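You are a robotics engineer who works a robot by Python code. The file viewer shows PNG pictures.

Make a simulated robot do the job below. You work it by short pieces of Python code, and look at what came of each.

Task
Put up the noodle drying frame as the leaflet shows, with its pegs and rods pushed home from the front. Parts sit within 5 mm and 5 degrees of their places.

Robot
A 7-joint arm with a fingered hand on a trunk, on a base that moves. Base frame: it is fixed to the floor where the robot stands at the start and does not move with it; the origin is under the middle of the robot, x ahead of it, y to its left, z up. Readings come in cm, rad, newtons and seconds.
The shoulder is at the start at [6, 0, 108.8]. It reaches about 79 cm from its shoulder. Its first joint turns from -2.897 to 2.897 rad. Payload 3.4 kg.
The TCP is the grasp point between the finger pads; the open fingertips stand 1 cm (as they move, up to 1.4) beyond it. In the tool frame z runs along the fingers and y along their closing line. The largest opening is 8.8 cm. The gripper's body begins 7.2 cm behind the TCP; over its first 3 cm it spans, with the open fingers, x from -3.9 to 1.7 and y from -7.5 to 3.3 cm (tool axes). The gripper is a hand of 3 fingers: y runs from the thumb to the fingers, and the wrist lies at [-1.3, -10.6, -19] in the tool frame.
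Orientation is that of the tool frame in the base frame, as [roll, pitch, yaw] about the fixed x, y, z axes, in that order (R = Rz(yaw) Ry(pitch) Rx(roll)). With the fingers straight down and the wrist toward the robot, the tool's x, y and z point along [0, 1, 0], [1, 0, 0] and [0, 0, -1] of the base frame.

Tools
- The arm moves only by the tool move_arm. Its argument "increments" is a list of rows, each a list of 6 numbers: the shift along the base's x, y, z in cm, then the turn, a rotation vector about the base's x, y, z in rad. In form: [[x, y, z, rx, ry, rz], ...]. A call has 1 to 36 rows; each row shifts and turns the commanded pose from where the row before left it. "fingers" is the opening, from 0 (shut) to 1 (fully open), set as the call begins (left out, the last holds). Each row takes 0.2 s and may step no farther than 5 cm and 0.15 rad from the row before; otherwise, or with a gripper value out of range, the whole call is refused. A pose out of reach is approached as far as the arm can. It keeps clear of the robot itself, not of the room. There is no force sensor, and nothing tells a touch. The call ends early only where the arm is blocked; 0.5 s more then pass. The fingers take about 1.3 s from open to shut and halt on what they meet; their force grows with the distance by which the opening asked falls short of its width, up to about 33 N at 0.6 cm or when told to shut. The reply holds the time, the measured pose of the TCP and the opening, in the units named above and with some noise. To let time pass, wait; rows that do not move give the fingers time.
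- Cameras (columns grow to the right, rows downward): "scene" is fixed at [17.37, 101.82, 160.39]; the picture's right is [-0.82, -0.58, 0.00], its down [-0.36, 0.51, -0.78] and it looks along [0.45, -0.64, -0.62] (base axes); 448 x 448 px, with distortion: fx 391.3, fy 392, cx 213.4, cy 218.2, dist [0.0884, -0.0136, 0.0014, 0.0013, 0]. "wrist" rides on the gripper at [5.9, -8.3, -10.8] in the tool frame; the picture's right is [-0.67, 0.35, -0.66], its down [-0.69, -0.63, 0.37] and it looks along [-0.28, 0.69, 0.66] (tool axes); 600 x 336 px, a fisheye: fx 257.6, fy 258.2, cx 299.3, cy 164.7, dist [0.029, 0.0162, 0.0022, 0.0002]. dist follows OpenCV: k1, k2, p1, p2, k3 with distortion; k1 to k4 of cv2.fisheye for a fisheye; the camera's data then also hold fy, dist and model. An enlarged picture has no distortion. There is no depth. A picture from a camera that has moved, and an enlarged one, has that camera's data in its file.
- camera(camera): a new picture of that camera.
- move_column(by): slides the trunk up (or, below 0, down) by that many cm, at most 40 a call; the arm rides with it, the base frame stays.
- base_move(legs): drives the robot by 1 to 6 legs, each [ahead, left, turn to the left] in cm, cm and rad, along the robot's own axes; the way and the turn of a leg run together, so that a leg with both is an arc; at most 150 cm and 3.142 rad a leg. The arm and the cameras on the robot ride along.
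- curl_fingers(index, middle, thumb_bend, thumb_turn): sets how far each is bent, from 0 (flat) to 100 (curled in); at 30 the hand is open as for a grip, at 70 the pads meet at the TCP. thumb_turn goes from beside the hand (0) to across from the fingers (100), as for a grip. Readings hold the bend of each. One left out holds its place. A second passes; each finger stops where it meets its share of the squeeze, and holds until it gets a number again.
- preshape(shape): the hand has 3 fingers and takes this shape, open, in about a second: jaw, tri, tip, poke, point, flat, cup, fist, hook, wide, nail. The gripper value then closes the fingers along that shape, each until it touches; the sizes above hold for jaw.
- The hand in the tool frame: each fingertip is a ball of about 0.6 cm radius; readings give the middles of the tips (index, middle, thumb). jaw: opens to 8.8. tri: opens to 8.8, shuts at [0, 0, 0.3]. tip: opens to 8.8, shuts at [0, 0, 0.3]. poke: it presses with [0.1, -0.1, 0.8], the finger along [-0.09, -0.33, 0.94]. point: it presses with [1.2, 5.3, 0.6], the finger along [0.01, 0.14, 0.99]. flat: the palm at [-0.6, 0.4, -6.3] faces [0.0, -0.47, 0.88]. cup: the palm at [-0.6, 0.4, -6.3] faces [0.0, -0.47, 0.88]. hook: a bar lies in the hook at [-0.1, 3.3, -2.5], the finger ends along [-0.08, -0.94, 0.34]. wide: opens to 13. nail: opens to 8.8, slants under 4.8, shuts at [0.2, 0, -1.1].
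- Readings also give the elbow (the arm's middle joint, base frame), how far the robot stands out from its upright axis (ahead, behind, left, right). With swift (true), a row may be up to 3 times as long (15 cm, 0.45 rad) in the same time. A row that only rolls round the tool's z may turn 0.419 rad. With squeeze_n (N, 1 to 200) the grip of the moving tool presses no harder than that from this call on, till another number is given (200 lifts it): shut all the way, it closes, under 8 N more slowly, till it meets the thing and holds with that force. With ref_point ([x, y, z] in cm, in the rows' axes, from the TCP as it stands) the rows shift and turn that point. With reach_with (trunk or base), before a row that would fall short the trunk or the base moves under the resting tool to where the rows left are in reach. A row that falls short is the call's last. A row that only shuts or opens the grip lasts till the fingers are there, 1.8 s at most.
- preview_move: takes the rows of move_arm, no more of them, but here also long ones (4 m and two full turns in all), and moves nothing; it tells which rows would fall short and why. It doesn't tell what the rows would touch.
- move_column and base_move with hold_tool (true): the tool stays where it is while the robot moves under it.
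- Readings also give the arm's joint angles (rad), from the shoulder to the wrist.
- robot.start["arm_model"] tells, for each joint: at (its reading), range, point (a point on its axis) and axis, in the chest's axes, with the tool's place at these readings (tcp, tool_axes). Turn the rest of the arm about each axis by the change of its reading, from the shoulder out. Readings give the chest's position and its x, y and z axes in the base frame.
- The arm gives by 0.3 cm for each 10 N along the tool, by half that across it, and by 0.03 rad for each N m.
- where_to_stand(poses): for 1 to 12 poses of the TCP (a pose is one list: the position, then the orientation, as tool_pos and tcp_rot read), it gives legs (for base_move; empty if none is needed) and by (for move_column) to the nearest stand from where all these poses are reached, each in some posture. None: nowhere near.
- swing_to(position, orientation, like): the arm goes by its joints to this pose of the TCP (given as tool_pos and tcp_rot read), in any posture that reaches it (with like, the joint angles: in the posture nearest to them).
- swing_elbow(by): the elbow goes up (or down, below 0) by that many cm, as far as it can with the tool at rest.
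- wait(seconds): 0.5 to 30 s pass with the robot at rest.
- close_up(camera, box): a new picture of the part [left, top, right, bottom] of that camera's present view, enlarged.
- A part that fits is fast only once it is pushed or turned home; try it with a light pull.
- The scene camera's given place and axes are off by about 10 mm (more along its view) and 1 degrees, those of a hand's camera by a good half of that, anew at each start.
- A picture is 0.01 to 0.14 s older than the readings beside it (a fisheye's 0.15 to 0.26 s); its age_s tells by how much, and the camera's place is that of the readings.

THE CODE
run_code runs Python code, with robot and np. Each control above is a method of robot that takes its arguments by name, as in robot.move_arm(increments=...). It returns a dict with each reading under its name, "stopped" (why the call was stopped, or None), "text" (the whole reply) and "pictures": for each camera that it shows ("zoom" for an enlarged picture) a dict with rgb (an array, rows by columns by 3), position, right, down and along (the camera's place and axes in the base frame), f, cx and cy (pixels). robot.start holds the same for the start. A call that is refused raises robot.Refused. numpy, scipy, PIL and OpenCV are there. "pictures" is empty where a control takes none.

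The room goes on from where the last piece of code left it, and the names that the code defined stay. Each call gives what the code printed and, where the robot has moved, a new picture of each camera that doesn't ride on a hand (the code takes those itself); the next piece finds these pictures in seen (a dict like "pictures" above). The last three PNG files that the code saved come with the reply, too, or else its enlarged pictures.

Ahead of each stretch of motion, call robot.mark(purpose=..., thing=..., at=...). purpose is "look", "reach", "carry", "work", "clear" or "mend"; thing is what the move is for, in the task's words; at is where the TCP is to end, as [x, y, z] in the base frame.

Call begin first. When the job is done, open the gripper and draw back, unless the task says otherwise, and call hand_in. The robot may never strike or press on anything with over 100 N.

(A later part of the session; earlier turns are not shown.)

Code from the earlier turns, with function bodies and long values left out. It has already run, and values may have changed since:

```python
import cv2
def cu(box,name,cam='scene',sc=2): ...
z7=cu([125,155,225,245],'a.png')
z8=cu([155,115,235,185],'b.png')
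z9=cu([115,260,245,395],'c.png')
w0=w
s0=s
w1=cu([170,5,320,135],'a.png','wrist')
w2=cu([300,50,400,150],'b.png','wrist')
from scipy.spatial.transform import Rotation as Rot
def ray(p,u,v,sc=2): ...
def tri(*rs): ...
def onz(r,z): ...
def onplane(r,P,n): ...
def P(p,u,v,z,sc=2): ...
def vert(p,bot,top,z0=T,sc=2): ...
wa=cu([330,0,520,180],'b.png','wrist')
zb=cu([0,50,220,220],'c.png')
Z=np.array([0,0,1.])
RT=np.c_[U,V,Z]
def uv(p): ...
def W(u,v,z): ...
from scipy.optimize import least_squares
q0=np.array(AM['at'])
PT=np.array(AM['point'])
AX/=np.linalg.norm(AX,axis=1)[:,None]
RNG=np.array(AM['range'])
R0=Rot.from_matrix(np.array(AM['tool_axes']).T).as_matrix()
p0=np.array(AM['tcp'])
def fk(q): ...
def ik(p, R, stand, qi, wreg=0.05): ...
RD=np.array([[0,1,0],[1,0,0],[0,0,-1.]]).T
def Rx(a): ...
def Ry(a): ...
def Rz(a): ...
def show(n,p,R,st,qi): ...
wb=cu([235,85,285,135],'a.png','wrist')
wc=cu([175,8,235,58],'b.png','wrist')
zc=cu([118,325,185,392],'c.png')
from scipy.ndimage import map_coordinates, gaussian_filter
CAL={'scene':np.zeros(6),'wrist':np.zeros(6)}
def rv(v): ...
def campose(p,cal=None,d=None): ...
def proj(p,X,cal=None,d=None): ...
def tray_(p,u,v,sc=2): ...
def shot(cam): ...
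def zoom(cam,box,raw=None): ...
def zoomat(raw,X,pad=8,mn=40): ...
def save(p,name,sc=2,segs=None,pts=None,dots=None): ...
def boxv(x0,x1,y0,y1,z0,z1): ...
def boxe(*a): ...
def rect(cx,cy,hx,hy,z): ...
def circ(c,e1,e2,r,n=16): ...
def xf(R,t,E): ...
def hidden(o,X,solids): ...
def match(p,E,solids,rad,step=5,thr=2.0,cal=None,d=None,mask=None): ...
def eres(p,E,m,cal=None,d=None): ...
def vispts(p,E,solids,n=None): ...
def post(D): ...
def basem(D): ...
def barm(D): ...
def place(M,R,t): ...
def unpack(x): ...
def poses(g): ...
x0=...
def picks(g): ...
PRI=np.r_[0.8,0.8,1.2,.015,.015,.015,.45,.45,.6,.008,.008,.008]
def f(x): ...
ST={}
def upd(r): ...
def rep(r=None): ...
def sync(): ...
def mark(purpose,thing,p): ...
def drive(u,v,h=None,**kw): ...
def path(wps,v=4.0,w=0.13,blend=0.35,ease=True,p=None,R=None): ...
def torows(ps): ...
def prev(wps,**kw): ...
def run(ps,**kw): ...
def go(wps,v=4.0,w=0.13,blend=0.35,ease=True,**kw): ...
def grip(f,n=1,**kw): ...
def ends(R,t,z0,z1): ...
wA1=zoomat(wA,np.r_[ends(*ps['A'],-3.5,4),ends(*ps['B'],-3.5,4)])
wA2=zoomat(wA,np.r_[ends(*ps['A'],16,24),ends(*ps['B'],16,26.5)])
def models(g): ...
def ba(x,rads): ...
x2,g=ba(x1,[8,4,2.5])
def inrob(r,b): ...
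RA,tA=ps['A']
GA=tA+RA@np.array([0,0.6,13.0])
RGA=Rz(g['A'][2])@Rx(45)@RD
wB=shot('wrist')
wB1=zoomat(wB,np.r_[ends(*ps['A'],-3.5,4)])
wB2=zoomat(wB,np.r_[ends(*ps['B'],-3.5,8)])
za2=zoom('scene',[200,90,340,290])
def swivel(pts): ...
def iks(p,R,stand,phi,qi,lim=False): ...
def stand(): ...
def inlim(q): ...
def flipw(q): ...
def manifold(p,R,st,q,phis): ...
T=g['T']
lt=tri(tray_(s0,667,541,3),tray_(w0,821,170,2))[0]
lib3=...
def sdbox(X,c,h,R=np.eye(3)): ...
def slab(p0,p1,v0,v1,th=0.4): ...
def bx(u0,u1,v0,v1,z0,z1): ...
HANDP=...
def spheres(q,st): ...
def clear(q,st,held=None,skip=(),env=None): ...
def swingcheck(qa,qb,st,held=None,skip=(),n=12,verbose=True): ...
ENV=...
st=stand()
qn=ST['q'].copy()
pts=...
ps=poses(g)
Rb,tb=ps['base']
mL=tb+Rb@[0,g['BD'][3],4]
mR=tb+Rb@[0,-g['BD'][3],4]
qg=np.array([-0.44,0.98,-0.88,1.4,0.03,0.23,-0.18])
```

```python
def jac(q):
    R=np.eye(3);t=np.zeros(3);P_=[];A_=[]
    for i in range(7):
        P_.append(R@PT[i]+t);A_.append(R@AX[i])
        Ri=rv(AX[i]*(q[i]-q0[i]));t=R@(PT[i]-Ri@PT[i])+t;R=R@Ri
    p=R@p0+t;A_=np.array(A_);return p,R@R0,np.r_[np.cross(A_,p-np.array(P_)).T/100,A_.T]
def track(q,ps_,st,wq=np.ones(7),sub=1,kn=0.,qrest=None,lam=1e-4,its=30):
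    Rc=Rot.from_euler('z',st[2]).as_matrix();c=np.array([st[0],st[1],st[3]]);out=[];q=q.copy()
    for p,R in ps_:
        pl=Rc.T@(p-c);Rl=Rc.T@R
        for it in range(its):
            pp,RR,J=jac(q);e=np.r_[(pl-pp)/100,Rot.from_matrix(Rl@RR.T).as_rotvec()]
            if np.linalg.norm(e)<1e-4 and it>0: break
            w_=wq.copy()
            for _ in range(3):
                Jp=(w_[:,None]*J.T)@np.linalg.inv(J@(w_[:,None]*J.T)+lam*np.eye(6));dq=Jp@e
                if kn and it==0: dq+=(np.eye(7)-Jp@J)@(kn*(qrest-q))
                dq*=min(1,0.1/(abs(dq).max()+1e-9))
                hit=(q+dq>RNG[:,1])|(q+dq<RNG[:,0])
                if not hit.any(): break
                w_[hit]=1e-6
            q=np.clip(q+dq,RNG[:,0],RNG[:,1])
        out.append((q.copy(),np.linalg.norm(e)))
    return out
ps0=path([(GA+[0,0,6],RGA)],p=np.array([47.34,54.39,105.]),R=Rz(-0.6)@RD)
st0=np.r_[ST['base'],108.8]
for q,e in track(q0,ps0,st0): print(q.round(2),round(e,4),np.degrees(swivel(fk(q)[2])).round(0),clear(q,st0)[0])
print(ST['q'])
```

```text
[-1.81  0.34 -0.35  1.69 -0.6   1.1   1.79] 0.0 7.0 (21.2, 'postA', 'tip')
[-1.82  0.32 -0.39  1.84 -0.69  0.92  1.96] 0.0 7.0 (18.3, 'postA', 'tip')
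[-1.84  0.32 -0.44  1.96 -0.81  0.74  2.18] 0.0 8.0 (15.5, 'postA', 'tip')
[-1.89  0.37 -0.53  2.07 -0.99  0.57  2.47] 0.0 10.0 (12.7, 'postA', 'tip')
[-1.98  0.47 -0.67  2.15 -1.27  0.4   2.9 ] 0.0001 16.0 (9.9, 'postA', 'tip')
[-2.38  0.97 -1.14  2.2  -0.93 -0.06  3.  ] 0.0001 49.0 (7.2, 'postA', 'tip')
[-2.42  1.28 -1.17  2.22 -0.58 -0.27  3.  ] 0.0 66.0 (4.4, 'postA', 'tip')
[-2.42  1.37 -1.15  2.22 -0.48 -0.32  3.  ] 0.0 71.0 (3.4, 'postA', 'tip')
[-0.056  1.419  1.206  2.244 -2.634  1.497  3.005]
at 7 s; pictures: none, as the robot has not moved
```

```python
r=robot.preview_move(increments=[[0,0,1,0,0,0]]);print(r.keys())
RB,tB=ps['B']
for nm,Rp,tp,yaw in (('A',RA,tA,g['A'][2]),('B',RB,tB,g['B'][2])):
  for tilt in (20,25,30,35):
    G=tp+Rp@np.array([0,0.5,13.5]);q=ST['q'].copy();out=[]
    for ph in (-70,-60,-50,-40,-20,0,20):
        q,e,pts=iks(G,Rz(yaw)@Rx(tilt)@RD,st,np.radians(ph),q)
        out.append('%d: q5 %.2f q6 %.2f q7 %.2f c%.1f'%(ph,q[4],q[5],q[6]%(2*np.pi),clear(q,st,env={k:ENV[k] for k in('rleaf','rback')})[0][0]))
    print(nm,tilt,' | '.join(out))
for tilt in (70,65,60,55,45):
  for m in (mR,mL):
    q=qg.copy();out=[]
    for ph in (-40,-20,0,20,40):
        q,e,pts=iks(m+[0,0.5,13.5],Rx(-tilt)@RD,st,np.radians(ph),q)
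        c=clear(q,st,env={k:ENV[k] for k in('rleaf','fleaf')})[0]
        out.append('%d: q5 %.2f q6 %.2f q7 %.2f c%.1f %s'%(ph,q[4],q[5],q[6],c[0],c[2]))
    print(tilt,' | '.join(out))
```

```text
dict_keys(['stopped', 'text', 'every row is in reach', 'fingertips at the last pose, as now bent (base frame)', 'pictures'])
A 20 -70: q5 -2.23 q6 1.48 q7 2.70 c2.8 | -60: q5 -2.13 q6 1.37 q7 2.78 c5.9 | -50: q5 -2.03 q6 1.26 q7 2.85 c9.3 | -40: q5 -1.94 q6 1.14 q7 2.90 c12.7 | -20: q5 -1.75 q6 0.88 q7 2.99 c19.5 | 0: q5 -1.55 q6 0.62 q7 3.02 c19.5 | 20: q5 -1.23 q6 0.35 q7 2.92 c19.5
A 25 -70: q5 -2.32 q6 1.46 q7 2.80 c2.5 | -60: q5 -2.22 q6 1.36 q7 2.89 c5.6 | -50: q5 -2.13 q6 1.25 q7 2.97 c9.1 | -40: q5 -2.05 q6 1.13 q7 3.04 c12.5 | -20: q5 -1.90 q6 0.88 q7 3.16 c18.6 | 0: q5 -1.75 q6 0.62 q7 3.26 c18.6 | 20: q5 -1.57 q6 0.35 q7 3.31 c18.6
A 30 -70: q5 -2.42 q6 1.45 q7 2.89 c2.2 | -60: q5 -2.33 q6 1.35 q7 2.99 c5.3 | -50: q5 -2.24 q6 1.25 q7 3.09 c8.8 | -40: q5 -2.17 q6 1.14 q7 3.17 c12.2 | -20: q5 -2.04 q6 0.90 q7 3.34 c17.5 | 0: q5 -1.94 q6 0.65 q7 3.49 c17.5 | 20: q5 -1.88 q6 0.39 q7 3.68 c17.5
A 35 -70: q5 -2.52 q6 1.44 q7 2.99 c1.8 | -60: q5 -2.44 q6 1.35 q7 3.10 c4.9 | -50: q5 -2.36 q6 1.26 q7 3.20 c8.3 | -40: q5 -2.29 q6 1.16 q7 3.31 c11.8 | -20: q5 -2.17 q6 0.94 q7 3.50 c16.3 | 0: q5 -2.10 q6 0.70 q7 3.71 c16.3 | 20: q5 -2.11 q6 0.46 q7 3.96 c16.3
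B 20 -70: q5 -2.37 q6 1.07 q7 2.23 c-0.2 | -60: q5 -2.31 q6 0.98 q7 2.34 c1.3 | -50: q5 -2.26 q6 0.88 q7 2.44 c3.1 | -40: q5 -2.21 q6 0.77 q7 2.55 c5.1 | -20: q5 -2.17 q6 0.56 q7 2.80 c9.0 | 0: q5 -2.26 q6 0.35 q7 3.16 c10.0 | 20: q5 -2.83 q6 0.19 q7 3.98 c10.0
B 25 -70: q5 -2.46 q6 1.01 q7 2.33 c-0.6 | -60: q5 -2.42 q6 0.92 q7 2.45 c0.7 | -50: q5 -2.38 q6 0.83 q7 2.58 c2.3 | -40: q5 -2.36 q6 0.74 q7 2.71 c4.2 | -20: q5 -2.39 q6 0.55 q7 3.03 c7.8 | 0: q5 -2.57 q6 0.39 q7 3.49 c8.5 | 20: q5 -3.06 q6 0.30 q7 4.25 c8.5
B 30 -70: q5 -2.56 q6 0.95 q7 2.43 c-0.9 | -60: q5 -2.54 q6 0.87 q7 2.57 c0.2 | -50: q5 -2.52 q6 0.80 q7 2.72 c1.6 | -40: q5 -2.53 q6 0.72 q7 2.88 c3.4 | -20: q5 -2.60 q6 0.57 q7 3.25 c6.7 | 0: q5 -2.81 q6 0.46 q7 3.75 c7.0 | 20: q5 3.11 q6 0.41 q7 4.38 c7.0
B 35 -70: q5 -2.68 q6 0.89 q7 2.54 c-1.5 | -60: q5 -2.67 q6 0.83 q7 2.70 c-0.5 | -50: q5 -2.68 q6 0.77 q7 2.87 c0.9 | -40: q5 -2.70 q6 0.71 q7 3.05 c2.4 | -20: q5 -2.80 q6 0.61 q7 3.45 c5.5 | 0: q5 -2.99 q6 0.54 q7 3.94 c5.6 | 20: q5 3.06 q6 0.53 q7 4.47 c5.6
70 -40: q5 -2.32 q6 1.25 q7 0.75 c3.0 fore | -20: q5 -2.10 q6 1.08 q7 0.89 c4.2 fore | 0: q5 -1.88 q6 0.89 q7 1.00 c4.6 fore | 20: q5 -1.64 q6 0.68 q7 1.05 c4.3 fore | 40: q5 -1.34 q6 0.46 q7 1.02 c3.2 fore
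70 -40: q5 -2.02 q6 1.58 q7 0.58 c1.5 fore | -20: q5 -1.70 q6 1.47 q7 0.62 c3.2 fore | 0: q5 -1.37 q6 1.35 q7 0.61 c3.4 hand | 20: q5 -1.02 q6 1.24 q7 0.57 c3.4 hand | 40: q5 -0.67 q6 1.15 q7 0.48 c3.4 hand
65 -40: q5 -2.25 q6 1.19 q7 0.76 c3.8 fore | -20: q5 -2.03 q6 1.01 q7 0.89 c5.1 fore | 0: q5 -1.82 q6 0.81 q7 0.98 c5.5 fore | 20: q5 -1.57 q6 0.59 q7 1.02 c5.2 fore | 40: q5 -1.23 q6 0.38 q7 0.95 c4.0 fore
65 -40: q5 -1.96 q6 1.55 q7 0.63 c2.7 fore | -20: q5 -1.64 q6 1.42 q7 0.66 c3.8 hand | 0: q5 -1.31 q6 1.30 q7 0.65 c3.8 hand | 20: q5 -0.97 q6 1.18 q7 0.59 c3.8 hand | 40: q5 -0.60 q6 1.09 q7 0.50 c3.8 hand
60 -40: q5 -2.18 q6 1.13 q7 0.75 c4.7 fore | -20: q5 -1.97 q6 0.94 q7 0.88 c5.9 fore | 0: q5 -1.75 q6 0.73 q7 0.96 c6.1 fore | 20: q5 -1.48 q6 0.52 q7 0.97 c6.0 fore | 40: q5 -1.06 q6 0.31 q7 0.82 c4.9 fore
60 -40: q5 -1.91 q6 1.51 q7 0.68 c3.9 fore | -20: q5 -1.59 q6 1.38 q7 0.70 c4.2 hand | 0: q5 -1.26 q6 1.24 q7 0.68 c4.2 hand | 20: q5 -0.91 q6 1.12 q7 0.62 c4.2 hand | 40: q5 -0.54 q6 1.03 q7 0.50 c4.2 hand
55 -40: q5 -2.10 q6 1.06 q7 0.75 c5.4 fore | -20: q5 -1.89 q6 0.87 q7 0.85 c6.5 fore | 0: q5 -1.66 q6 0.66 q7 0.92 c6.8 fore | 20: q5 -1.37 q6 0.44 q7 0.90 c6.7 fore | 40: q5 -0.81 q6 0.25 q7 0.60 c5.8 fore
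55 -40: q5 -1.85 q6 1.47 q7 0.72 c4.6 hand | -20: q5 -1.54 q6 1.32 q7 0.74 c4.6 hand | 0: q5 -1.21 q6 1.18 q7 0.71 c4.6 hand | 20: q5 -0.86 q6 1.06 q7 0.63 c4.6 hand | 40: q5 -0.47 q6 0.97 q7 0.50 c4.6 hand
45 -40: q5 -1.94 q6 0.93 q7 0.70 c6.9 fore | -20: q5 -1.71 q6 0.73 q7 0.78 c7.9 fore | 0: q5 -1.44 q6 0.51 q7 0.78 c8.2 fore | 20: q5 -0.99 q6 0.31 q7 0.59 c8.1 fore | 40: q5 0.02 q6 0.21 q7 -0.17 c7.4 fore
45 -40: q5 -1.75 q6 1.37 q7 0.80 c5.1 finger | -20: q5 -1.44 q6 1.21 q7 0.81 c5.1 finger | 0: q5 -1.10 q6 1.06 q7 0.75 c5.1 finger | 20: q5 -0.73 q6 0.93 q7 0.64 c5.1 finger | 40: q5 -0.31 q6 0.85 q7 0.46 c5.1 finger
at 7 s; pictures: scene
```

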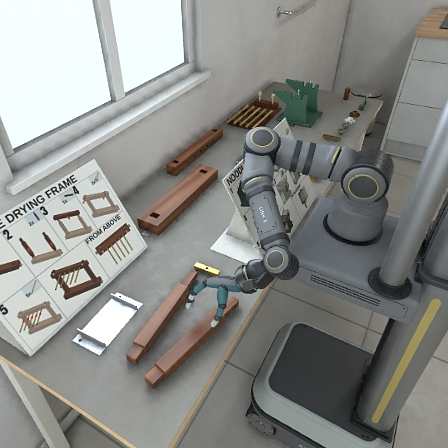

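```python
wB4=zoomat(wB,ends(*ps['A'],17,26.5));wB5=zoomat(wB,xf(*ps['base'],boxv(-4,4,0,19.2,0,4)))
def notteal(p,q,X):
    if p['cam']!='wrist': return np.ones(len(q),bool)
    im=p['rgb'].astype(float)
    if '_wood' not in p:
        m=((im[...,0]>im[...,2]*1.25+4)&(im[...,0]>im[...,1]*1.12)).astype(np.uint8);p['_wood']=cv2.dilate(m,np.ones((25,25),np.uint8))
    return p['_wood'][np.clip(q[:,1].astype(int),0,im.shape[0]-1),np.clip(q[:,0].astype(int),0,im.shape[1]-1)]>0
GR=[[(w1,['A','B']),(wb,['A','B']),(wc,['A','B']),(w2,['base'])],[(wA1,['A','B']),(wA2,['A','B'])],[(wB1,['A','B']),(wB2,['B']),(wB4,['A']),(wB5,['base'])]]
SC=[(z9,['A','B']),(zc,['A','B']),(z7,['base','bar']),(z8,['base','bar'])]
SD=np.r_[.08,.08,.08,.0015,.0015,.0015]
def ba(x,rads):
    x=np.r_[x,np.zeros(50+6*len(GR)-len(x))]
    for rad in rads:
        g=unpack(x);CAL['scene']=g['cs'];CAL['wrist']=g['cw'];M=models(g);sol_=sum([M[k][1] for k in M],[]);ms=[]
        for gi,grp in [(-1,SC)]+list(enumerate(GR)):
            for p,ks in grp:
                if gi>=0: p['d']=x[50+6*gi:56+6*gi]
                for k in ks: ms.append((gi,p,k,match(p,M[k][0],sol_,rad*max(1,p['f']/1200),step=8,mask=notteal)))
        def f(x):
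            g=unpack(x);M=models(g)
            r=np.concatenate([eres(p,M[k][0],m,g['cs'] if gi<0 else g['cw'],None if gi<0 else x[50+6*gi:56+6*gi])/max(1,p['f']/1200) for gi,p,k,m in ms])
            r=np.sign(r)*np.sqrt(np.log1p(r*r))*0.4
            return np.r_[r,x[:12]/PRI,(x[12:50]-x0[12:])/20,x[50:]/np.tile(SD,len(GR))]
        s=least_squares(f,x,max_nfev=12,x_scale='jac');x=s.x;print(rad,len(s.fun),np.median(abs(s.fun))/0.4)
    g=unpack(x);CAL['scene']=g['cs'];CAL['wrist']=g['cw']
    for gi,grp in enumerate(GR):
        for p,_ in grp: p['d']=x[50+6*gi:56+6*gi]
    return x,g
x3,g=ba(x2,[14,8,4,2.5])
for k in g: print(k,g[k])
print(x3[50:].reshape(-1,6))
M=models(g);sol_=sum([M[k][1] for k in M],[])
for p,n in((wB4,'a.png'),(wB5,'b.png')): save(p,n,1.3,pts=vispts(p,np.concatenate([M[k][0] for k in M]),sol_))
ps=poses(g);RA,tA=ps['A'];T=g['T']
TILT=22
GA=tA+RA@np.array([0,0.55,13.0]);RGA=Rz(g['A'][2])@Rx(TILT)@RD
qa,e,pts=iks(GA+[0,0,3.5],RGA,st,np.radians(-35),ST['q']);print(qa,GA)
swingcheck(ST['q'],qa,st,n=6)
```

```text
14 4565 0.44889710321641535
8 4538 0.3613672087716153
4 4519 0.3145399896740898
2.5 4490 0.2922189609866352
cs [ 0.676 -0.304  0.782 -0.007  0.002  0.007]
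cw [ 0.148  0.221  0.239 -0.004  0.004 -0.006]
T 77.83994681015022
A [ 60.151  64.051 -12.571]
B [67.655 61.632  2.734]
base [91.685  7.165 -0.677]
bar [104.157 -23.737  -0.61 ]
PD [ 1.647 19.949  1.361  1.018  3.32   1.066  0.905  5.978  4.516  0.439]
BD [ 3.979 19.065  3.974 15.08   1.424  1.046]
RD [ 2.202 18.593  4.006 15.098  1.129  0.948  5.035  2.015  0.513]
[[-0.028  0.019 -0.016 -0.001 -0.001 -0.   ]
 [ 0.051 -0.023  0.027 -0.     0.001  0.   ]
 [-0.02   0.012 -0.011  0.     0.     0.   ]]
[-0.565  0.894  0.801  1.995 -1.86   1.081  2.908] [57.322 51.362 80.037]
0.00 [57.6 51.  86.8] z [ 0.15  0.69 -0.71] [(1.6, 'rleaf', 'elbow'), (3.8, 'postA', 'tip')]
0.17 [56.8 50.8 84.3] z [ 0.12  0.6  -0.79] [(1.5, 'postA', 'tip'), (3.6, 'rleaf', 'elbow')]
0.33 [56.5 50.4 82.7] z [ 0.09  0.52 -0.85] [(-0.1, 'postA', 'tip'), (3.2, 'table', 'tip')]
0.50 [56.6 50.1 81.8] z [ 0.08  0.45 -0.89] [(-1.0, 'postA', 'tip'), (2.3, 'table', 'tip')]
0.67 [56.8 50.1 81.7] z [ 0.08  0.4  -0.91] [(-1.0, 'postA', 'tip'), (2.3, 'table', 'tip')]
0.83 [57.1 50.5 82.3] z [ 0.08  0.37 -0.93] [(-0.4, 'postA', 'tip'), (2.9, 'table', 'tip')]
1.00 [57.3 51.4 83.5] z [ 0.08  0.37 -0.93] [(0.8, 'postA', 'tip'), (4.1, 'table', 'tip')]
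at 7 s; pictures: a.png, b.png
```

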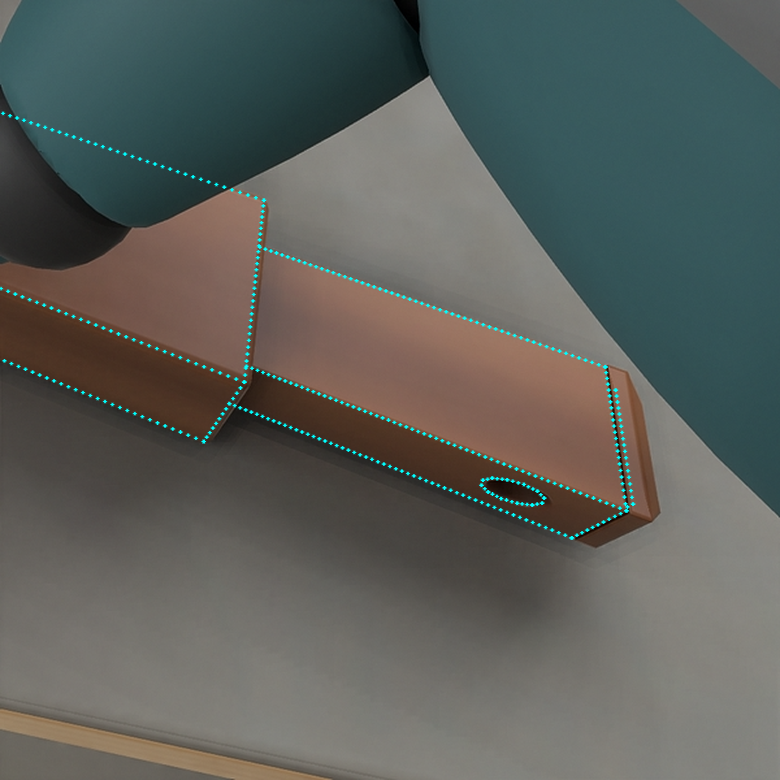

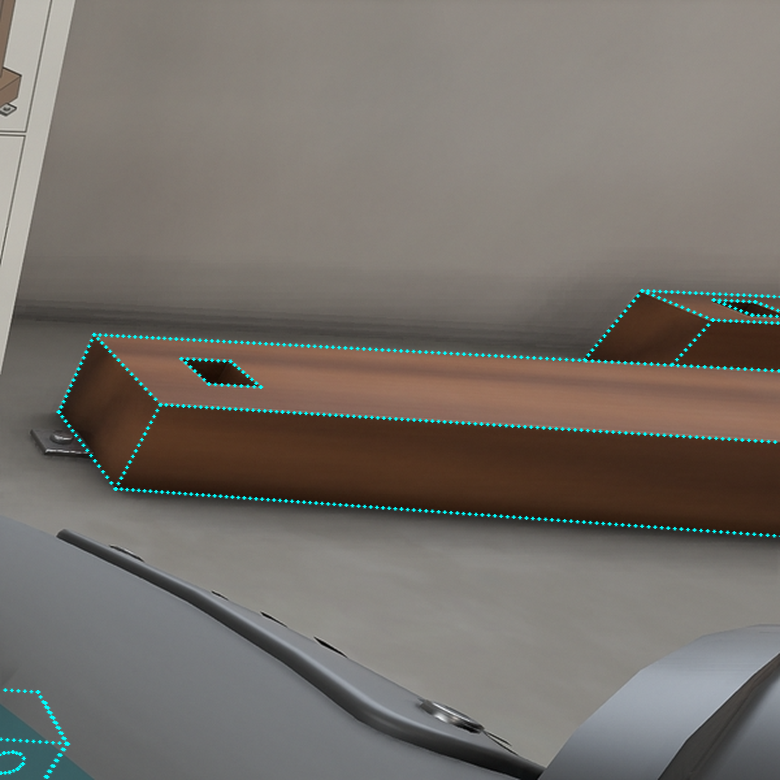

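```python
def swing(p,R,q):
    r=upd(robot.swing_to(position=[float(t) for t in W(*p)],orientation=[float(t) for t in Rot.from_matrix(RT@R).as_euler('xyz')],like=[float(t) for t in q]))
    ST['cp']=np.array(p,float);ST['cR']=R;rep();return r
qa,e,pts=iks(GA+[0,0,5],RGA,st,np.radians(-40),ST['q']);print(qa,inlim(qa))
mark('reach','post',GA)
swing(GA+[0,0,5],RGA,qa)
print(np.degrees(swivel(fk(ST['q'])[2])))
if not ST['r']['stopped'] and np.degrees(swivel(fk(ST['q'])[2]))>-55:
    go([(GA,RGA)],v=2.5)
wC=shot('wrist');save(wC,'a.png',pts=vispts(wC,M['A'][0],sol_))
print(ST['r']['fingertips'])
```

```text
[-0.471  0.92   0.92   2.008 -1.872  1.153  2.853] True
t=8.3 stop=None tcp=[57.37 51.27 84.9 ] w=6.49 q=[-0.47  0.9   0.9   2.02 -1.86  1.13  2.86] elbow=[ 52.  23. 123.] base=[28.399 11.25  -0.013] chestz=108.3 err=[ 0.05 -0.09 -0.14] rot=[ 0.12 -0.    0.04]
-38.58254133306741
t=9.7 stop=None tcp=[57.35 51.52 79.99] w=6.49 q=[-0.55  1.03  0.8   1.96 -1.98  1.13  2.96] elbow=[ 53.  25. 119.] base=[28.399 11.25  -0.013] chestz=108.3 err=[ 0.03  0.16 -0.05] rot=[-0.02 -0.08 -0.11]
[[0.45, 3.71, 0.34], [-0.91, 3.72, 0.32], [0.07, -4.0, 0.25]]
at 10 s; pictures: scene, a.png
```

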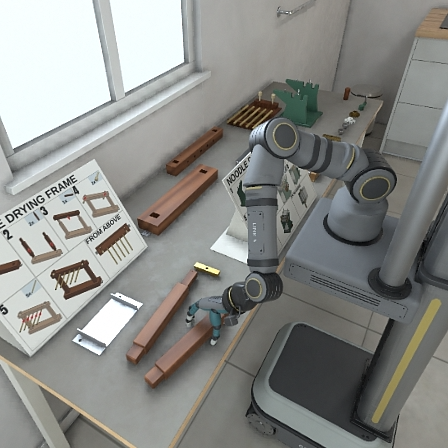

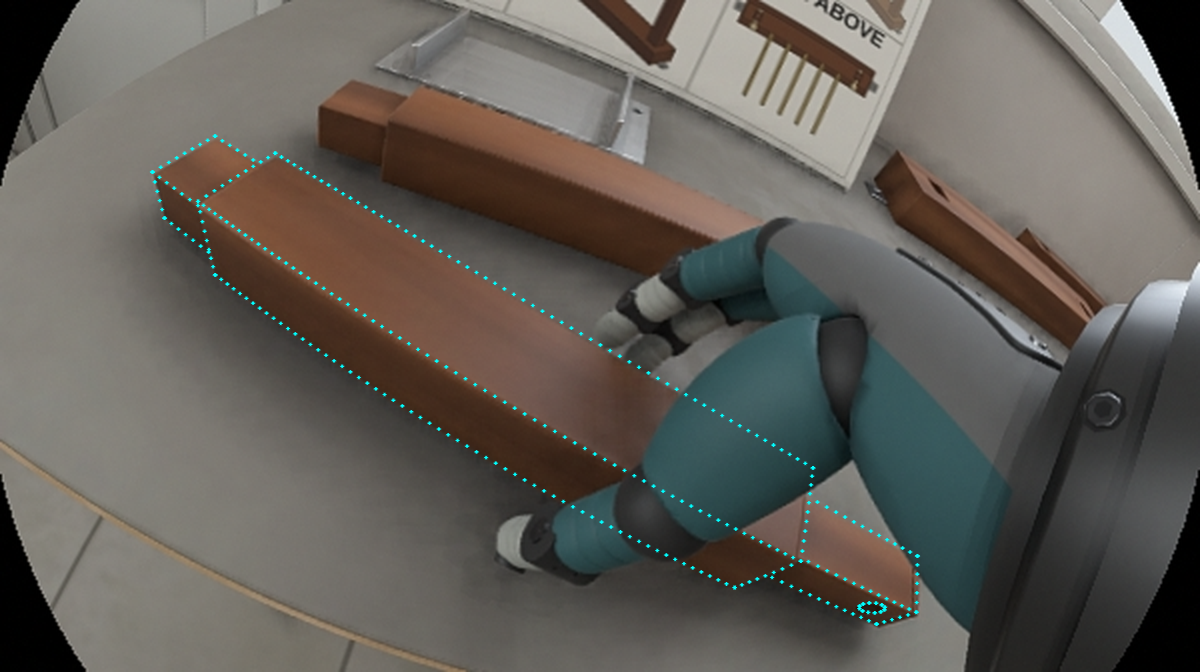

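```python
r=run([(GA+[0,0,-0.15],RGA)],fingers=0.0)
print(r['fingertips'],r['bend'])
if r['grip_width']>4: r=grip(0.0);print(r['fingertips'])
lib4='''
def fitpose(M0,R,t,pics,rads=(12,6,3),sig=(1,1,1,.05,.05,.05),extra=(),c=np.zeros(3),mask=None,verbose=True,step=6,thr=2.0):
    """6-dof fit of model M0 about its local point c"""
    x=np.zeros(6);cw=R@c+t
    def pose(x): Rn=rv(x[3:])@R;return Rn,cw+x[:3]-Rn@c
    for rad in rads:
        M=place(M0,*pose(x));ms=[(p,match(p,M[0],M[1]+list(extra),rad*max(1,p['f']/1200),step=step,mask=mask,thr=thr)) for p in pics]
        def f(x):
            E=xf(*pose(x),M0[0]);r=np.concatenate([eres(p,E,m)/max(1,p['f']/1200) for p,m in ms]);k=max(1,rad/4)
            return np.r_[np.sign(r)*np.sqrt(np.log1p(r*r/k/k))*0.5,x/np.array(sig)]
        s=least_squares(f,x,max_nfev=25,x_scale='jac');x=s.x
    if verbose:
        C=np.linalg.inv(s.jac.T@s.jac);print('fit n',[len(m[0]) for _,m in ms],'med %.2f'%(np.median(abs(s.fun))/0.5),'shift',x[:3].round(2),'rot',np.degrees(x[3:]).round(2),'sd',np.sqrt(np.diag(C))[:3].round(2))
    return pose(x)
def toolpose(p):
    """tool pose belonging to a wrist picture (nominal mount)"""
    o,R=campose(p,np.zeros(6));Rt=R@RCAM.T;return o-Rt@PCAM,Rt
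'''
open('lib4.py','w').write(lib4);exec(lib4)
wD=shot('wrist')
o,Rc=campose(wD,np.zeros(6));print(ST['R'].T@(o-ST['p']),ST['R'].T@Rc)
PCAM=ST['R'].T@(o-ST['p']);RCAM=ST['R'].T@Rc
MP=post(np.r_[g['PD'][:7],6.5,g['PD'][8:]])
wD1=zoomat(wD,ends(RA,tA,-3.5,5));wD2=zoomat(wD,ends(RA,tA,19,27))
sD=shot('scene');sD1=zoomat(sD,ends(RA,tA,-3.5,8))
R_,t_=fitpose(MP,RA,tA,[wD1,wD2,sD1],c=np.array([0,0,10.]),mask=notteal)
Mm=place(MP,R_,t_);save(wD,'a.png',pts=vispts(wD,*Mm))
```

```text
t=10.5 stop=None tcp=[57.24 51.56 79.86] w=5.06 q=[-0.55  1.04  0.8   1.96 -1.99  1.13  2.96] elbow=[ 53.  25. 119.] base=[28.399 11.25  -0.013] chestz=108.3 err=[-0.09  0.2  -0.03] rot=[-0.02 -0.08 -0.11]
[[0.52, 2.83, 0.3], [-0.94, 2.79, 0.31], [-0.02, -3.45, 0.32]] [50.0, 50.0, 44.0, 99.0]
t=11.7 stop=None tcp=[57.25 51.57 79.87] w=2.43 q=[-0.55  1.04  0.8   1.96 -1.99  1.13  2.96] elbow=[ 53.  25. 119.] base=[28.399 11.25  -0.013] chestz=108.3 err=[-0.08  0.21 -0.02] rot=[-0.02 -0.08 -0.11]
[[0.46, 1.63, 0.27], [-1.0, 1.58, 0.28], [-0.04, -2.37, 0.31]]
[  5.622  -8.379 -10.9  ] [[-0.67  -0.687 -0.283]
 [ 0.35  -0.628  0.695]
 [-0.655  0.366  0.661]]
fit n [149, 75, 256] med 0.91 shift [-0.12  0.01 -0.03] rot [ 0.09 -0.94  0.51] sd [0.01 0.01 0.01]
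at 12 s; pictures: scene, a.png
```

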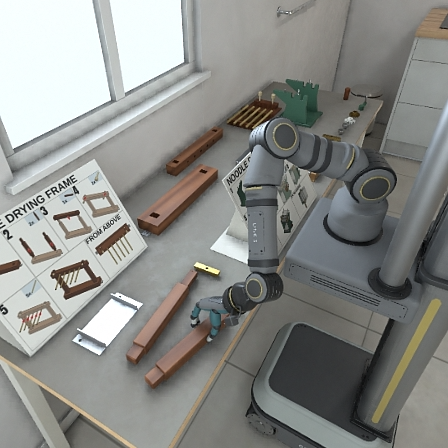

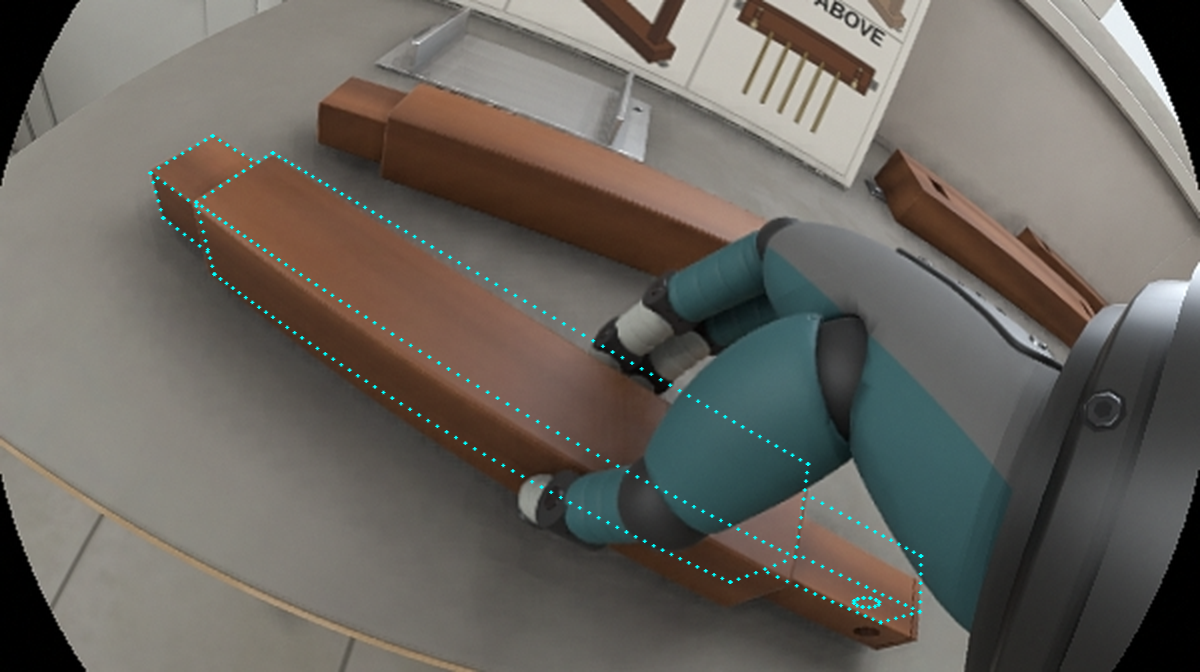

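```python
wD0=zoomat(wD,ends(RA,tA,3,12))
R_,t_=fitpose(MP,Rz(-1.5)@RA,tA+[0.0,0,0],[wD,sD1],rads=(8,5,3),c=np.array([0,0,10.]),mask=notteal)
R_,t_=fitpose(MP,R_,t_,[wD0,wD1,wD2,sD1],rads=(10,5,3),c=np.array([0,0,10.]),mask=notteal)
Mm=place(MP,R_,t_);save(wD,'a.png',pts=vispts(wD,*Mm))
p=zoomat(sD,[ST['p']+[0,0,3]],mn=70);save(p,'b.png',pts=vispts(p,*Mm))
p=zoom('wrist',[240,130,370,290]);save(p,'c.png',1.5)
print(ST['R'].T@(t_+R_@[0,0,13]-ST['p']),ST['R'].T@R_)
```

```text
fit n [229, 265] med 0.51 shift [-0.29  0.07  0.02] rot [ 0.37  1.4  -0.52] sd [0.02 0.02 0.04]
fit n [317, 327, 259, 265] med 0.58 shift [-0.08  0.02  0.06] rot [-0.74 -2.13  0.13] sd [0.   0.01 0.01]
[-0.283 -0.624  0.212] [[-0.024  0.378 -0.926]
 [ 0.999 -0.012 -0.031]
 [-0.023 -0.926 -0.377]]
at 12 s; pictures: a.png, b.png, c.png
```

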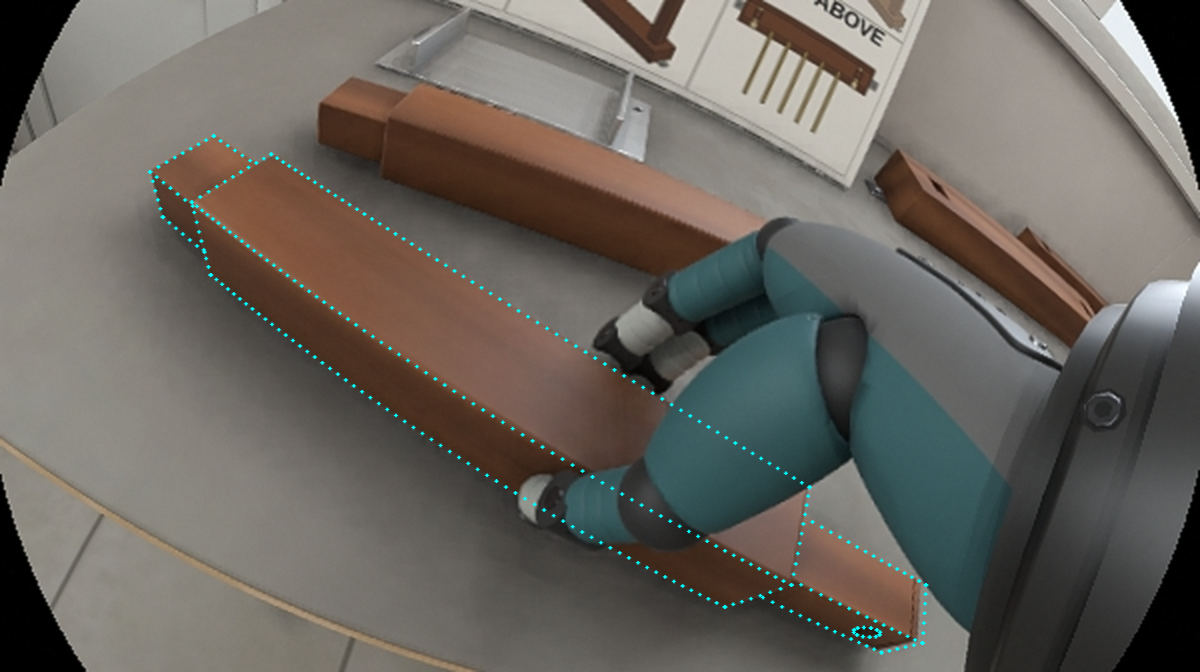

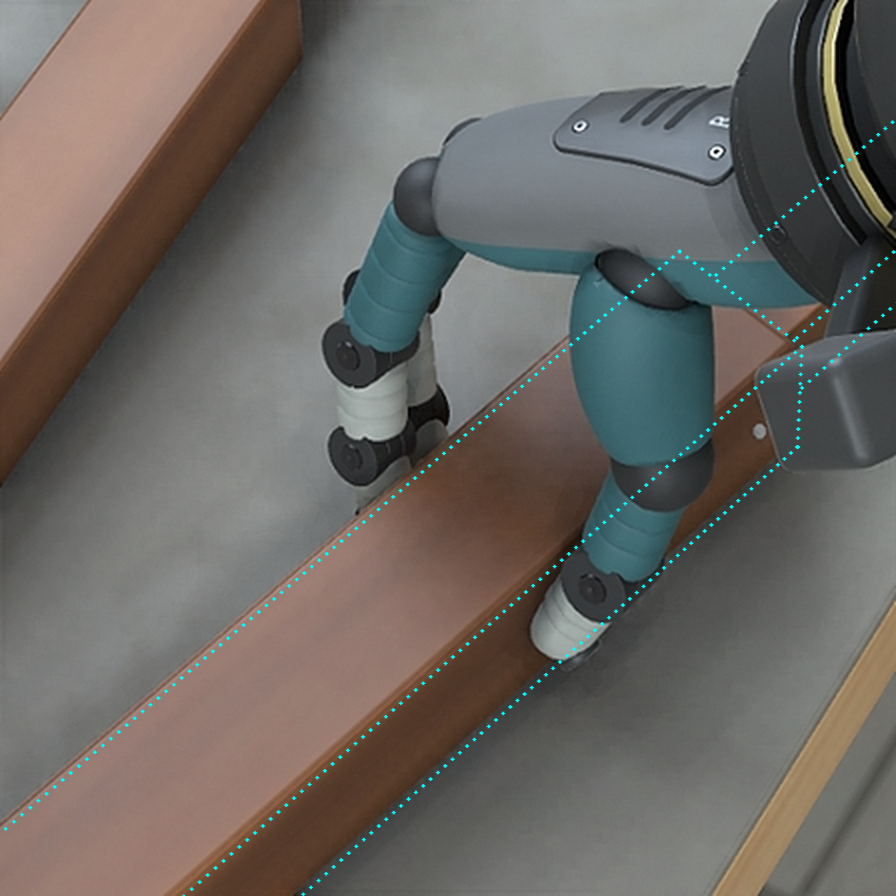

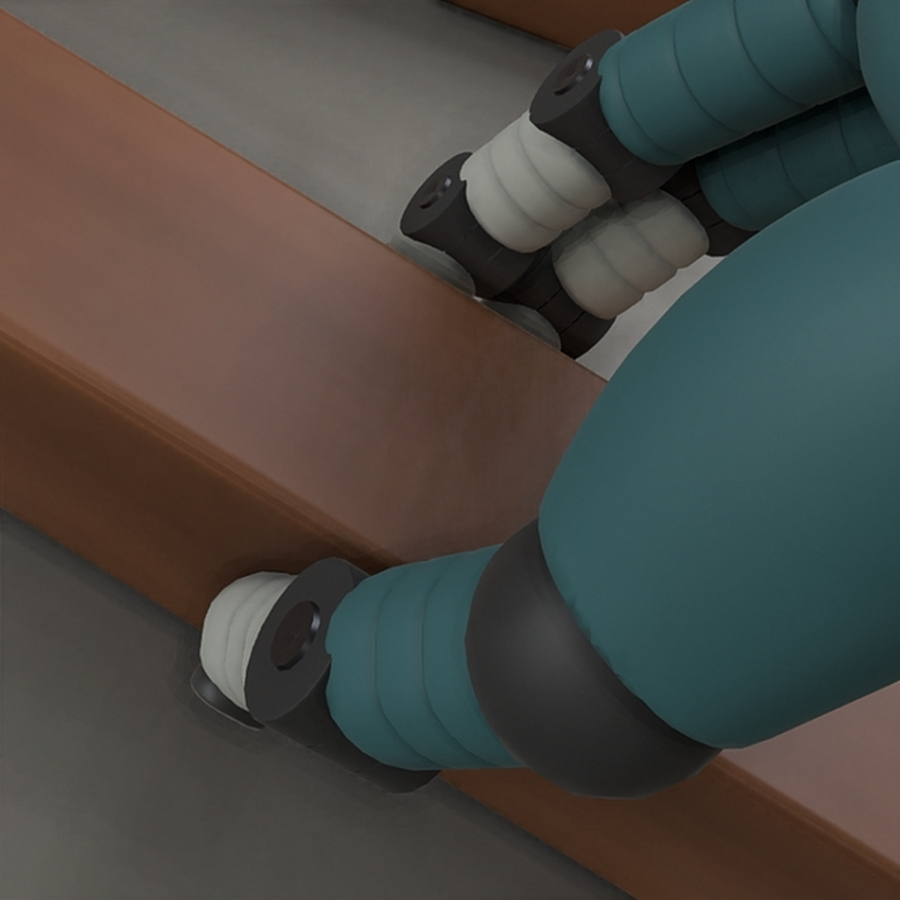

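```python
PCAM=np.array([5.9,-8.3,-10.8])
Rin=ST['cR'].T@R_;tin=ST['cR'].T@(t_-ST['cp'])
HELD=np.array([np.r_[tin+Rin@[0,0,s],2.0 if 0<=s<=20 else 1.5] for s in(-2,1,5,9,17,21,25)])
ps=poses(g);Rb,tb=ps['base'];mL=tb+Rb@[0,g['BD'][3],g['BD'][2]];mR=tb+Rb@[0,-g['BD'][3],g['BD'][2]];print(mL,mR)
def toolfor(Ro,to,Rin,tin): Rt=Ro@Rin.T;return to-Rt@tin,Rt
pe,Re=toolfor(Rb,mR+[0,0,3.3+2.0],Rin,tin);print(pe,Re)
def pathcheck(ps_,st,q,phis=(-45,0,40),held=None,skip=(),every=1):
    qs={ph:q.copy() for ph in phis}
    for i,(p,R) in enumerate(ps_):
        if i%every and i!=len(ps_)-1: continue
        s=''
        for ph in phis:
            qs[ph],e,pts=iks(p,R,st,np.radians(ph),qs[ph]);c=clear(qs[ph],st,held,skip)[0]
            s+=' |%s q567 %s %s%s'%(ph,qs[ph][4:].round(1),c,' UNREACH' if e>0.05 else '')
        print(i,p.round(0),s)
wps=[(ST['cp']+[1,0,9],ST['cR']),([74,43,102],Rz(-5)@Rx(-20)@RD),([88,16,104],Re),(pe+[0,0,3],Re),(pe,Re)]
pp=path(wps,v=4.5,w=0.12);print(len(pp))
pathcheck(pp,stand(),ST['q'],held=HELD,skip=('postA',),every=2)
prev(wps,v=4.5,w=0.12)
```

```text
[91.863 22.244 81.814] [91.506 -7.914 81.814]
[ 92.257  -7.613 100.095] [[-0.021  0.999 -0.036]
 [ 0.378 -0.026 -0.925]
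 [-0.926 -0.033 -0.377]]
23
0 [58. 51. 82.]  |-45 q567 [-2.   1.2  2.9] (1.8, 'table', 'held') |0 q567 [-1.6  0.6  3. ] (1.8, 'table', 'held') |40 q567 [-0.2  0.2  2.1] (1.8, 'table', 'held')
2 [60. 51. 90.]  |-45 q567 [-1.8  1.2  2.6] (6.5, 'postB', 'held') |0 q567 [-1.2  0.6  2.6] (6.5, 'postB', 'held') |40 q567 [0.2 0.3 1.5] (6.5, 'postB', 'held')
4 [64. 48. 94.]  |-45 q567 [-1.6  1.3  2.1] (6.5, 'postB', 'held') |0 q567 [-0.9  0.8  1.9] (6.5, 'postB', 'held') |40 q567 [0.2 0.6 1.2] (6.5, 'postB', 'held')
6 [69. 46. 98.]  |-45 q567 [-1.5  1.5  1.7] (7.5, 'postB', 'held') |0 q567 [-0.8  1.   1.5] (7.5, 'postB', 'held') |40 q567 [0.1 0.8 1. ] (7.5, 'postB', 'held')
8 [ 74.  42. 101.]  |-45 q567 [-1.5  1.6  1.4] (8.7, 'postB', 'held') |0 q567 [-0.8  1.2  1.2] (8.7, 'postB', 'held') |40 q567 [-0.   1.   0.8] (8.7, 'postB', 'held')
10 [ 78.  35. 103.]  |-45 q567 [-1.6  1.7  1.1] (10.1, 'postB', 'held') |0 q567 [-0.9  1.3  1. ] (10.1, 'postB', 'held') |40 q567 [-0.2  1.1  0.6] (10.1, 'postB', 'held')
12 [ 82.  28. 103.]  |-45 q567 [-1.7  1.7  0.9] (9.2, 'fleaf', 'held') |0 q567 [-1.   1.3  0.8] (9.2, 'fleaf', 'held') |40 q567 [-0.3  1.   0.5] (9.2, 'fleaf', 'held')
14 [ 86.  20. 104.]  |-45 q567 [-1.9  1.7  0.7] (5.8, 'base', 'held') |0 q567 [-1.2  1.3  0.7] (5.8, 'base', 'held') |40 q567 [-0.5  1.   0.4] (5.8, 'base', 'held')
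16 [ 88.  12. 104.]  |-45 q567 [-2.   1.6  0.6] (5.2, 'base', 'held') |0 q567 [-1.4  1.2  0.7] (5.2, 'base', 'held') |40 q567 [-0.7  0.8  0.4] (5.2, 'base', 'held')
18 [ 90.   4. 104.]  |-45 q567 [-2.1  1.5  0.6] (5.0, 'base', 'held') |0 q567 [-1.5  1.   0.7] (5.0, 'base', 'held') |40 q567 [-0.8  0.6  0.5] (5.0, 'base', 'held')
20 [ 92.  -5. 103.]  |-45 q567 [-2.2  1.3  0.5] (4.6, 'base', 'held') |0 q567 [-1.6  0.9  0.7] (4.6, 'base', 'held') |40 q567 [-0.9  0.5  0.5] (4.6, 'base', 'held')
22 [ 92.  -8. 100.]  |-45 q567 [-2.2  1.3  0.6] (1.5, 'base', 'held') |0 q567 [-1.7  0.8  0.8] (1.5, 'base', 'held') |40 q567 [-1.   0.4  0.6] (1.5, 'base', 'held')
every row is in reach
fingertips at the last pose, as now bent (base frame): [[94.1, 1.3, 99.5], [94.2, 0.8, 100.9], [90.2, 0.8, 100.1]]
at 12 s; pictures: scene
```

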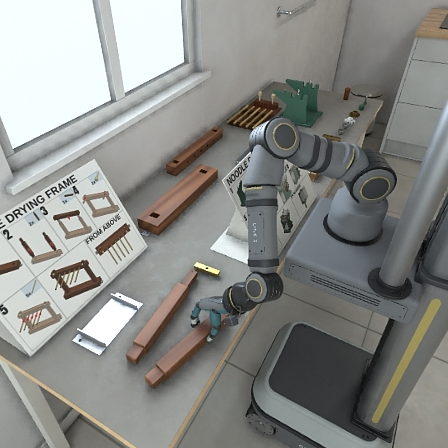

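```python
mark('carry','post',pe-[0,0,5.3])
run(pp[:4])
def heldpose(p,Rin,tin):
    tp,Rt=toolpose(p);return Rt@Rin,tp+Rt@tin
def inhand(p,R,t):
    tp,Rt=toolpose(p);return Rt.T@R,Rt.T@(t-tp)
def measure_post(Rin,tin,show=None,rads=(10,5,3),top=True):
    w=shot('wrist');R,t=heldpose(w,Rin,tin)
    R,t=fitpose(MP,R,t,[w],rads=(6,3),c=np.array([0,0,13.]),mask=notteal,sig=(.3,.3,.3,.05,.05,.05))
    pics=[zoomat(w,ends(R,t,-3.5,2)),zoomat(w,ends(R,t,3,11))]+([zoomat(w,ends(R,t,19,27))] if top else [])
    R,t=fitpose(MP,R,t,pics,rads=rads,c=np.array([0,0,13.]),mask=notteal)
    if show: save(w,show,pts=vispts(w,*place(MP,R,t)))
    return inhand(w,R,t)+(w,pics)
Rin0,tin0=inhand(wD,R_,t_)
Rin,tin,w,pics=measure_post(Rin0,tin0,'a.png')
print(np.degrees(Rot.from_matrix(Rin@Rin0.T).as_rotvec()),tin+Rin@[0,0,13],tin0+Rin0@[0,0,13])
```

```text
t=13.3 stop=None tcp=[61.96 49.48 91.82] w=1.89 q=[-0.33  0.72  0.99  1.92 -1.54  1.11  2.37] elbow=[ 51.  19. 127.] base=[28.399 11.25  -0.013] chestz=108.3 err=[ 0.03  0.04 -0.08] rot=[-0.    0.19 -0.25]
fit n [142] med 0.86 shift [ 0.04 -0.09 -0.06] rot [-0.66 -0.    0.77] sd [0.03 0.1  0.05]
fit n [33, 113, 80] med 0.83 shift [-0.05 -0.12 -0.03] rot [-0.06 -0.28  0.81] sd [0.01 0.02 0.01]
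[-0.078 -0.642 -1.631] [-0.223 -0.516  0.36 ] [-0.005 -0.545  0.312]
at 13 s; pictures: scene, a.png
```

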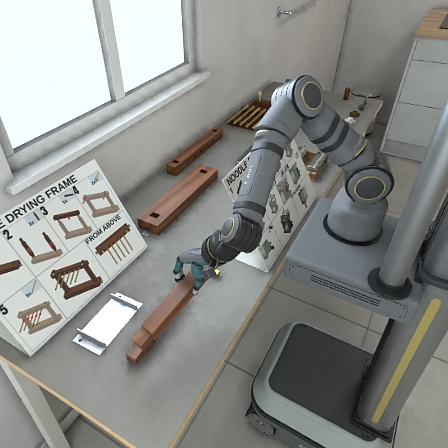

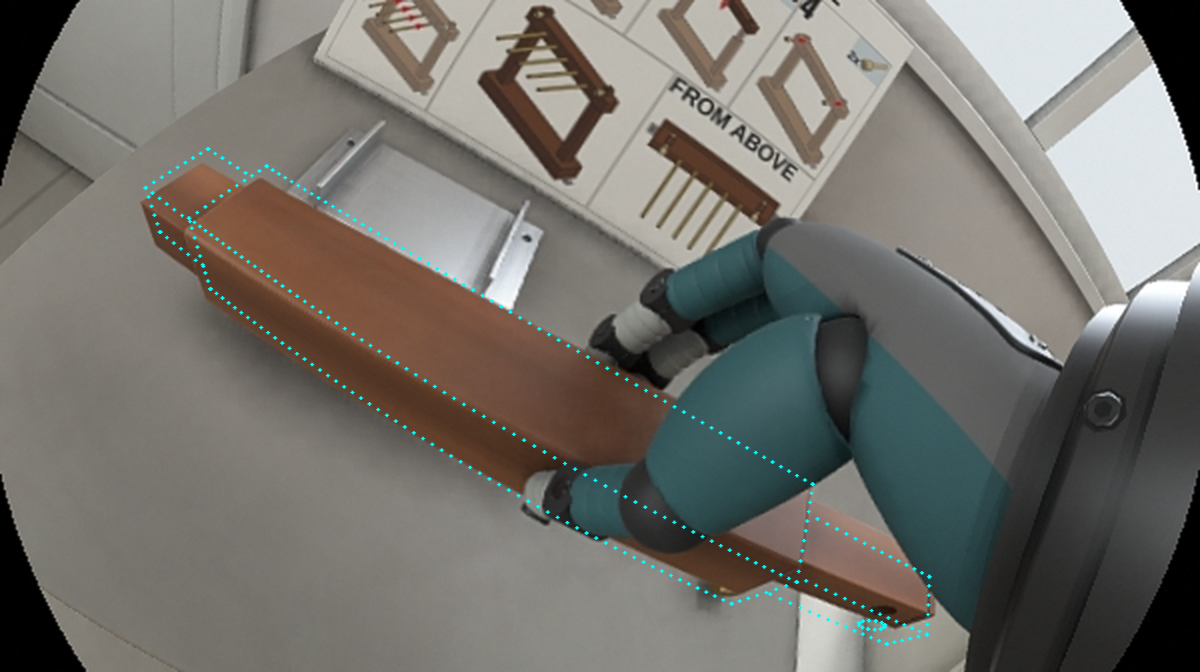

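```python
print(ST['r']['fingertips'],ST['r']['bend'])
lib5='''
from scipy.ndimage import distance_transform_edt
from scipy.optimize import minimize
def woodmask(p):
    im=cv2.GaussianBlur(p['rgb'],(3,3),0).astype(float);return (im[...,0]>im[...,2]*1.28+3)&(im[...,0]>im[...,1]*1.17)
def coarse(M0,R,t,p,c,sig=(.4,.4,.4,.1,.1,.1),n=40,seed=0,extra=(),occ=None,mask=woodmask):
    """multi-start chamfer match against colour edges of the part"""
    m=mask(p);G=cv2.GaussianBlur(p['rgb'],(3,3),0)
    ed=(cv2.Canny(G,20,45)>0)&(cv2.dilate(m.astype(np.uint8),np.ones((3,3),np.uint8))>0)
    ed|=m^(cv2.erode(m.astype(np.uint8),np.ones((3,3),np.uint8))>0)
    DT=distance_transform_edt(~ed);o,_=campose(p);E=M0[0]
    X=np.vstack([np.linspace(a,b,int(np.linalg.norm(a-b)/0.4)+2) for a,b in E]);M=place(M0,R,t)
    X=X[~hidden(o,X@R.T+t,M[1]+list(extra))];cw=R@c+t;sig=np.array(sig)
    def pose(x): Rn=rv(x[3:])@R;return Rn,cw+x[:3]-Rn@c
    def f(x):
        Rn,tn=pose(x);q=proj(p,X@Rn.T+tn);d=map_coordinates(DT,[q[:,1],q[:,0]],order=1,mode='nearest')
        return np.r_[np.sqrt(d*d/(d*d+9)),x/sig*0.7]
    rng=np.random.default_rng(seed);res=[]
    for i in range(n):
        s=least_squares(f,rng.normal(size=6)*sig*0.6*(i>0),max_nfev=30,x_scale=sig,diff_step=None);res.append((s.cost,s.x))
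    res.sort(key=lambda a:a[0]);print('coarse',[round(a[0],1) for a in res[:4]],res[0][1][:3].round(2),np.degrees(res[0][1][3:]).round(1))
    return pose(res[0][1])
'''
open('lib5.py','w').write(lib5);exec(lib5)
def measure_post(Rin,tin,show=None,rads=(10,5,3),top=True,co=True):
    w=shot('wrist');R,t=heldpose(w,Rin,tin)
    if co: R,t=coarse(MP,R,t,w,np.array([0,0,13.]))
    pics=[zoomat(w,ends(R,t,-3.5,2)),zoomat(w,ends(R,t,3,11))]+([zoomat(w,ends(R,t,19,27))] if top else [])
    R,t=fitpose(MP,R,t,pics,rads=rads,c=np.array([0,0,13.]),mask=notteal)
    if show: save(w,show,pts=vispts(w,*place(MP,R,t)))
    return inhand(w,R,t)+(w,pics)
Rin,tin,w,pics=measure_post(Rin0,tin0,'a.png')
print(np.degrees(Rot.from_matrix(Rin@Rin0.T).as_rotvec()),tin+Rin@[0,0,13],tin0+Rin0@[0,0,13])
sD=shot('scene');p=zoomat(sD,[ST['p']+[0,0,1]],mn=70);save(p,'b.png',pts=vispts(p,*place(MP,*heldpose(w,Rin,tin))))
```

```text
[[0.6, 1.57, 0.4], [-0.78, 1.67, 0.43], [-0.04, -2.37, 0.31]] [61.0, 60.0, 55.0, 100.0]
coarse [np.float64(26.0), np.float64(26.0), np.float64(26.0), np.float64(26.0)] [ 0.14 -0.04 -0.12] [-2.8  0.8  2.8]
fit n [304, 334, 204] med 0.53 shift [-0.08 -0.08  0.14] rot [-0.11 -0.35  0.04] sd [0.01 0.02 0.01]
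[ 0.528 -2.93  -2.85 ] [-0.1   -0.462  0.273] [-0.005 -0.545  0.312]
at 13 s; pictures: a.png, b.png
```

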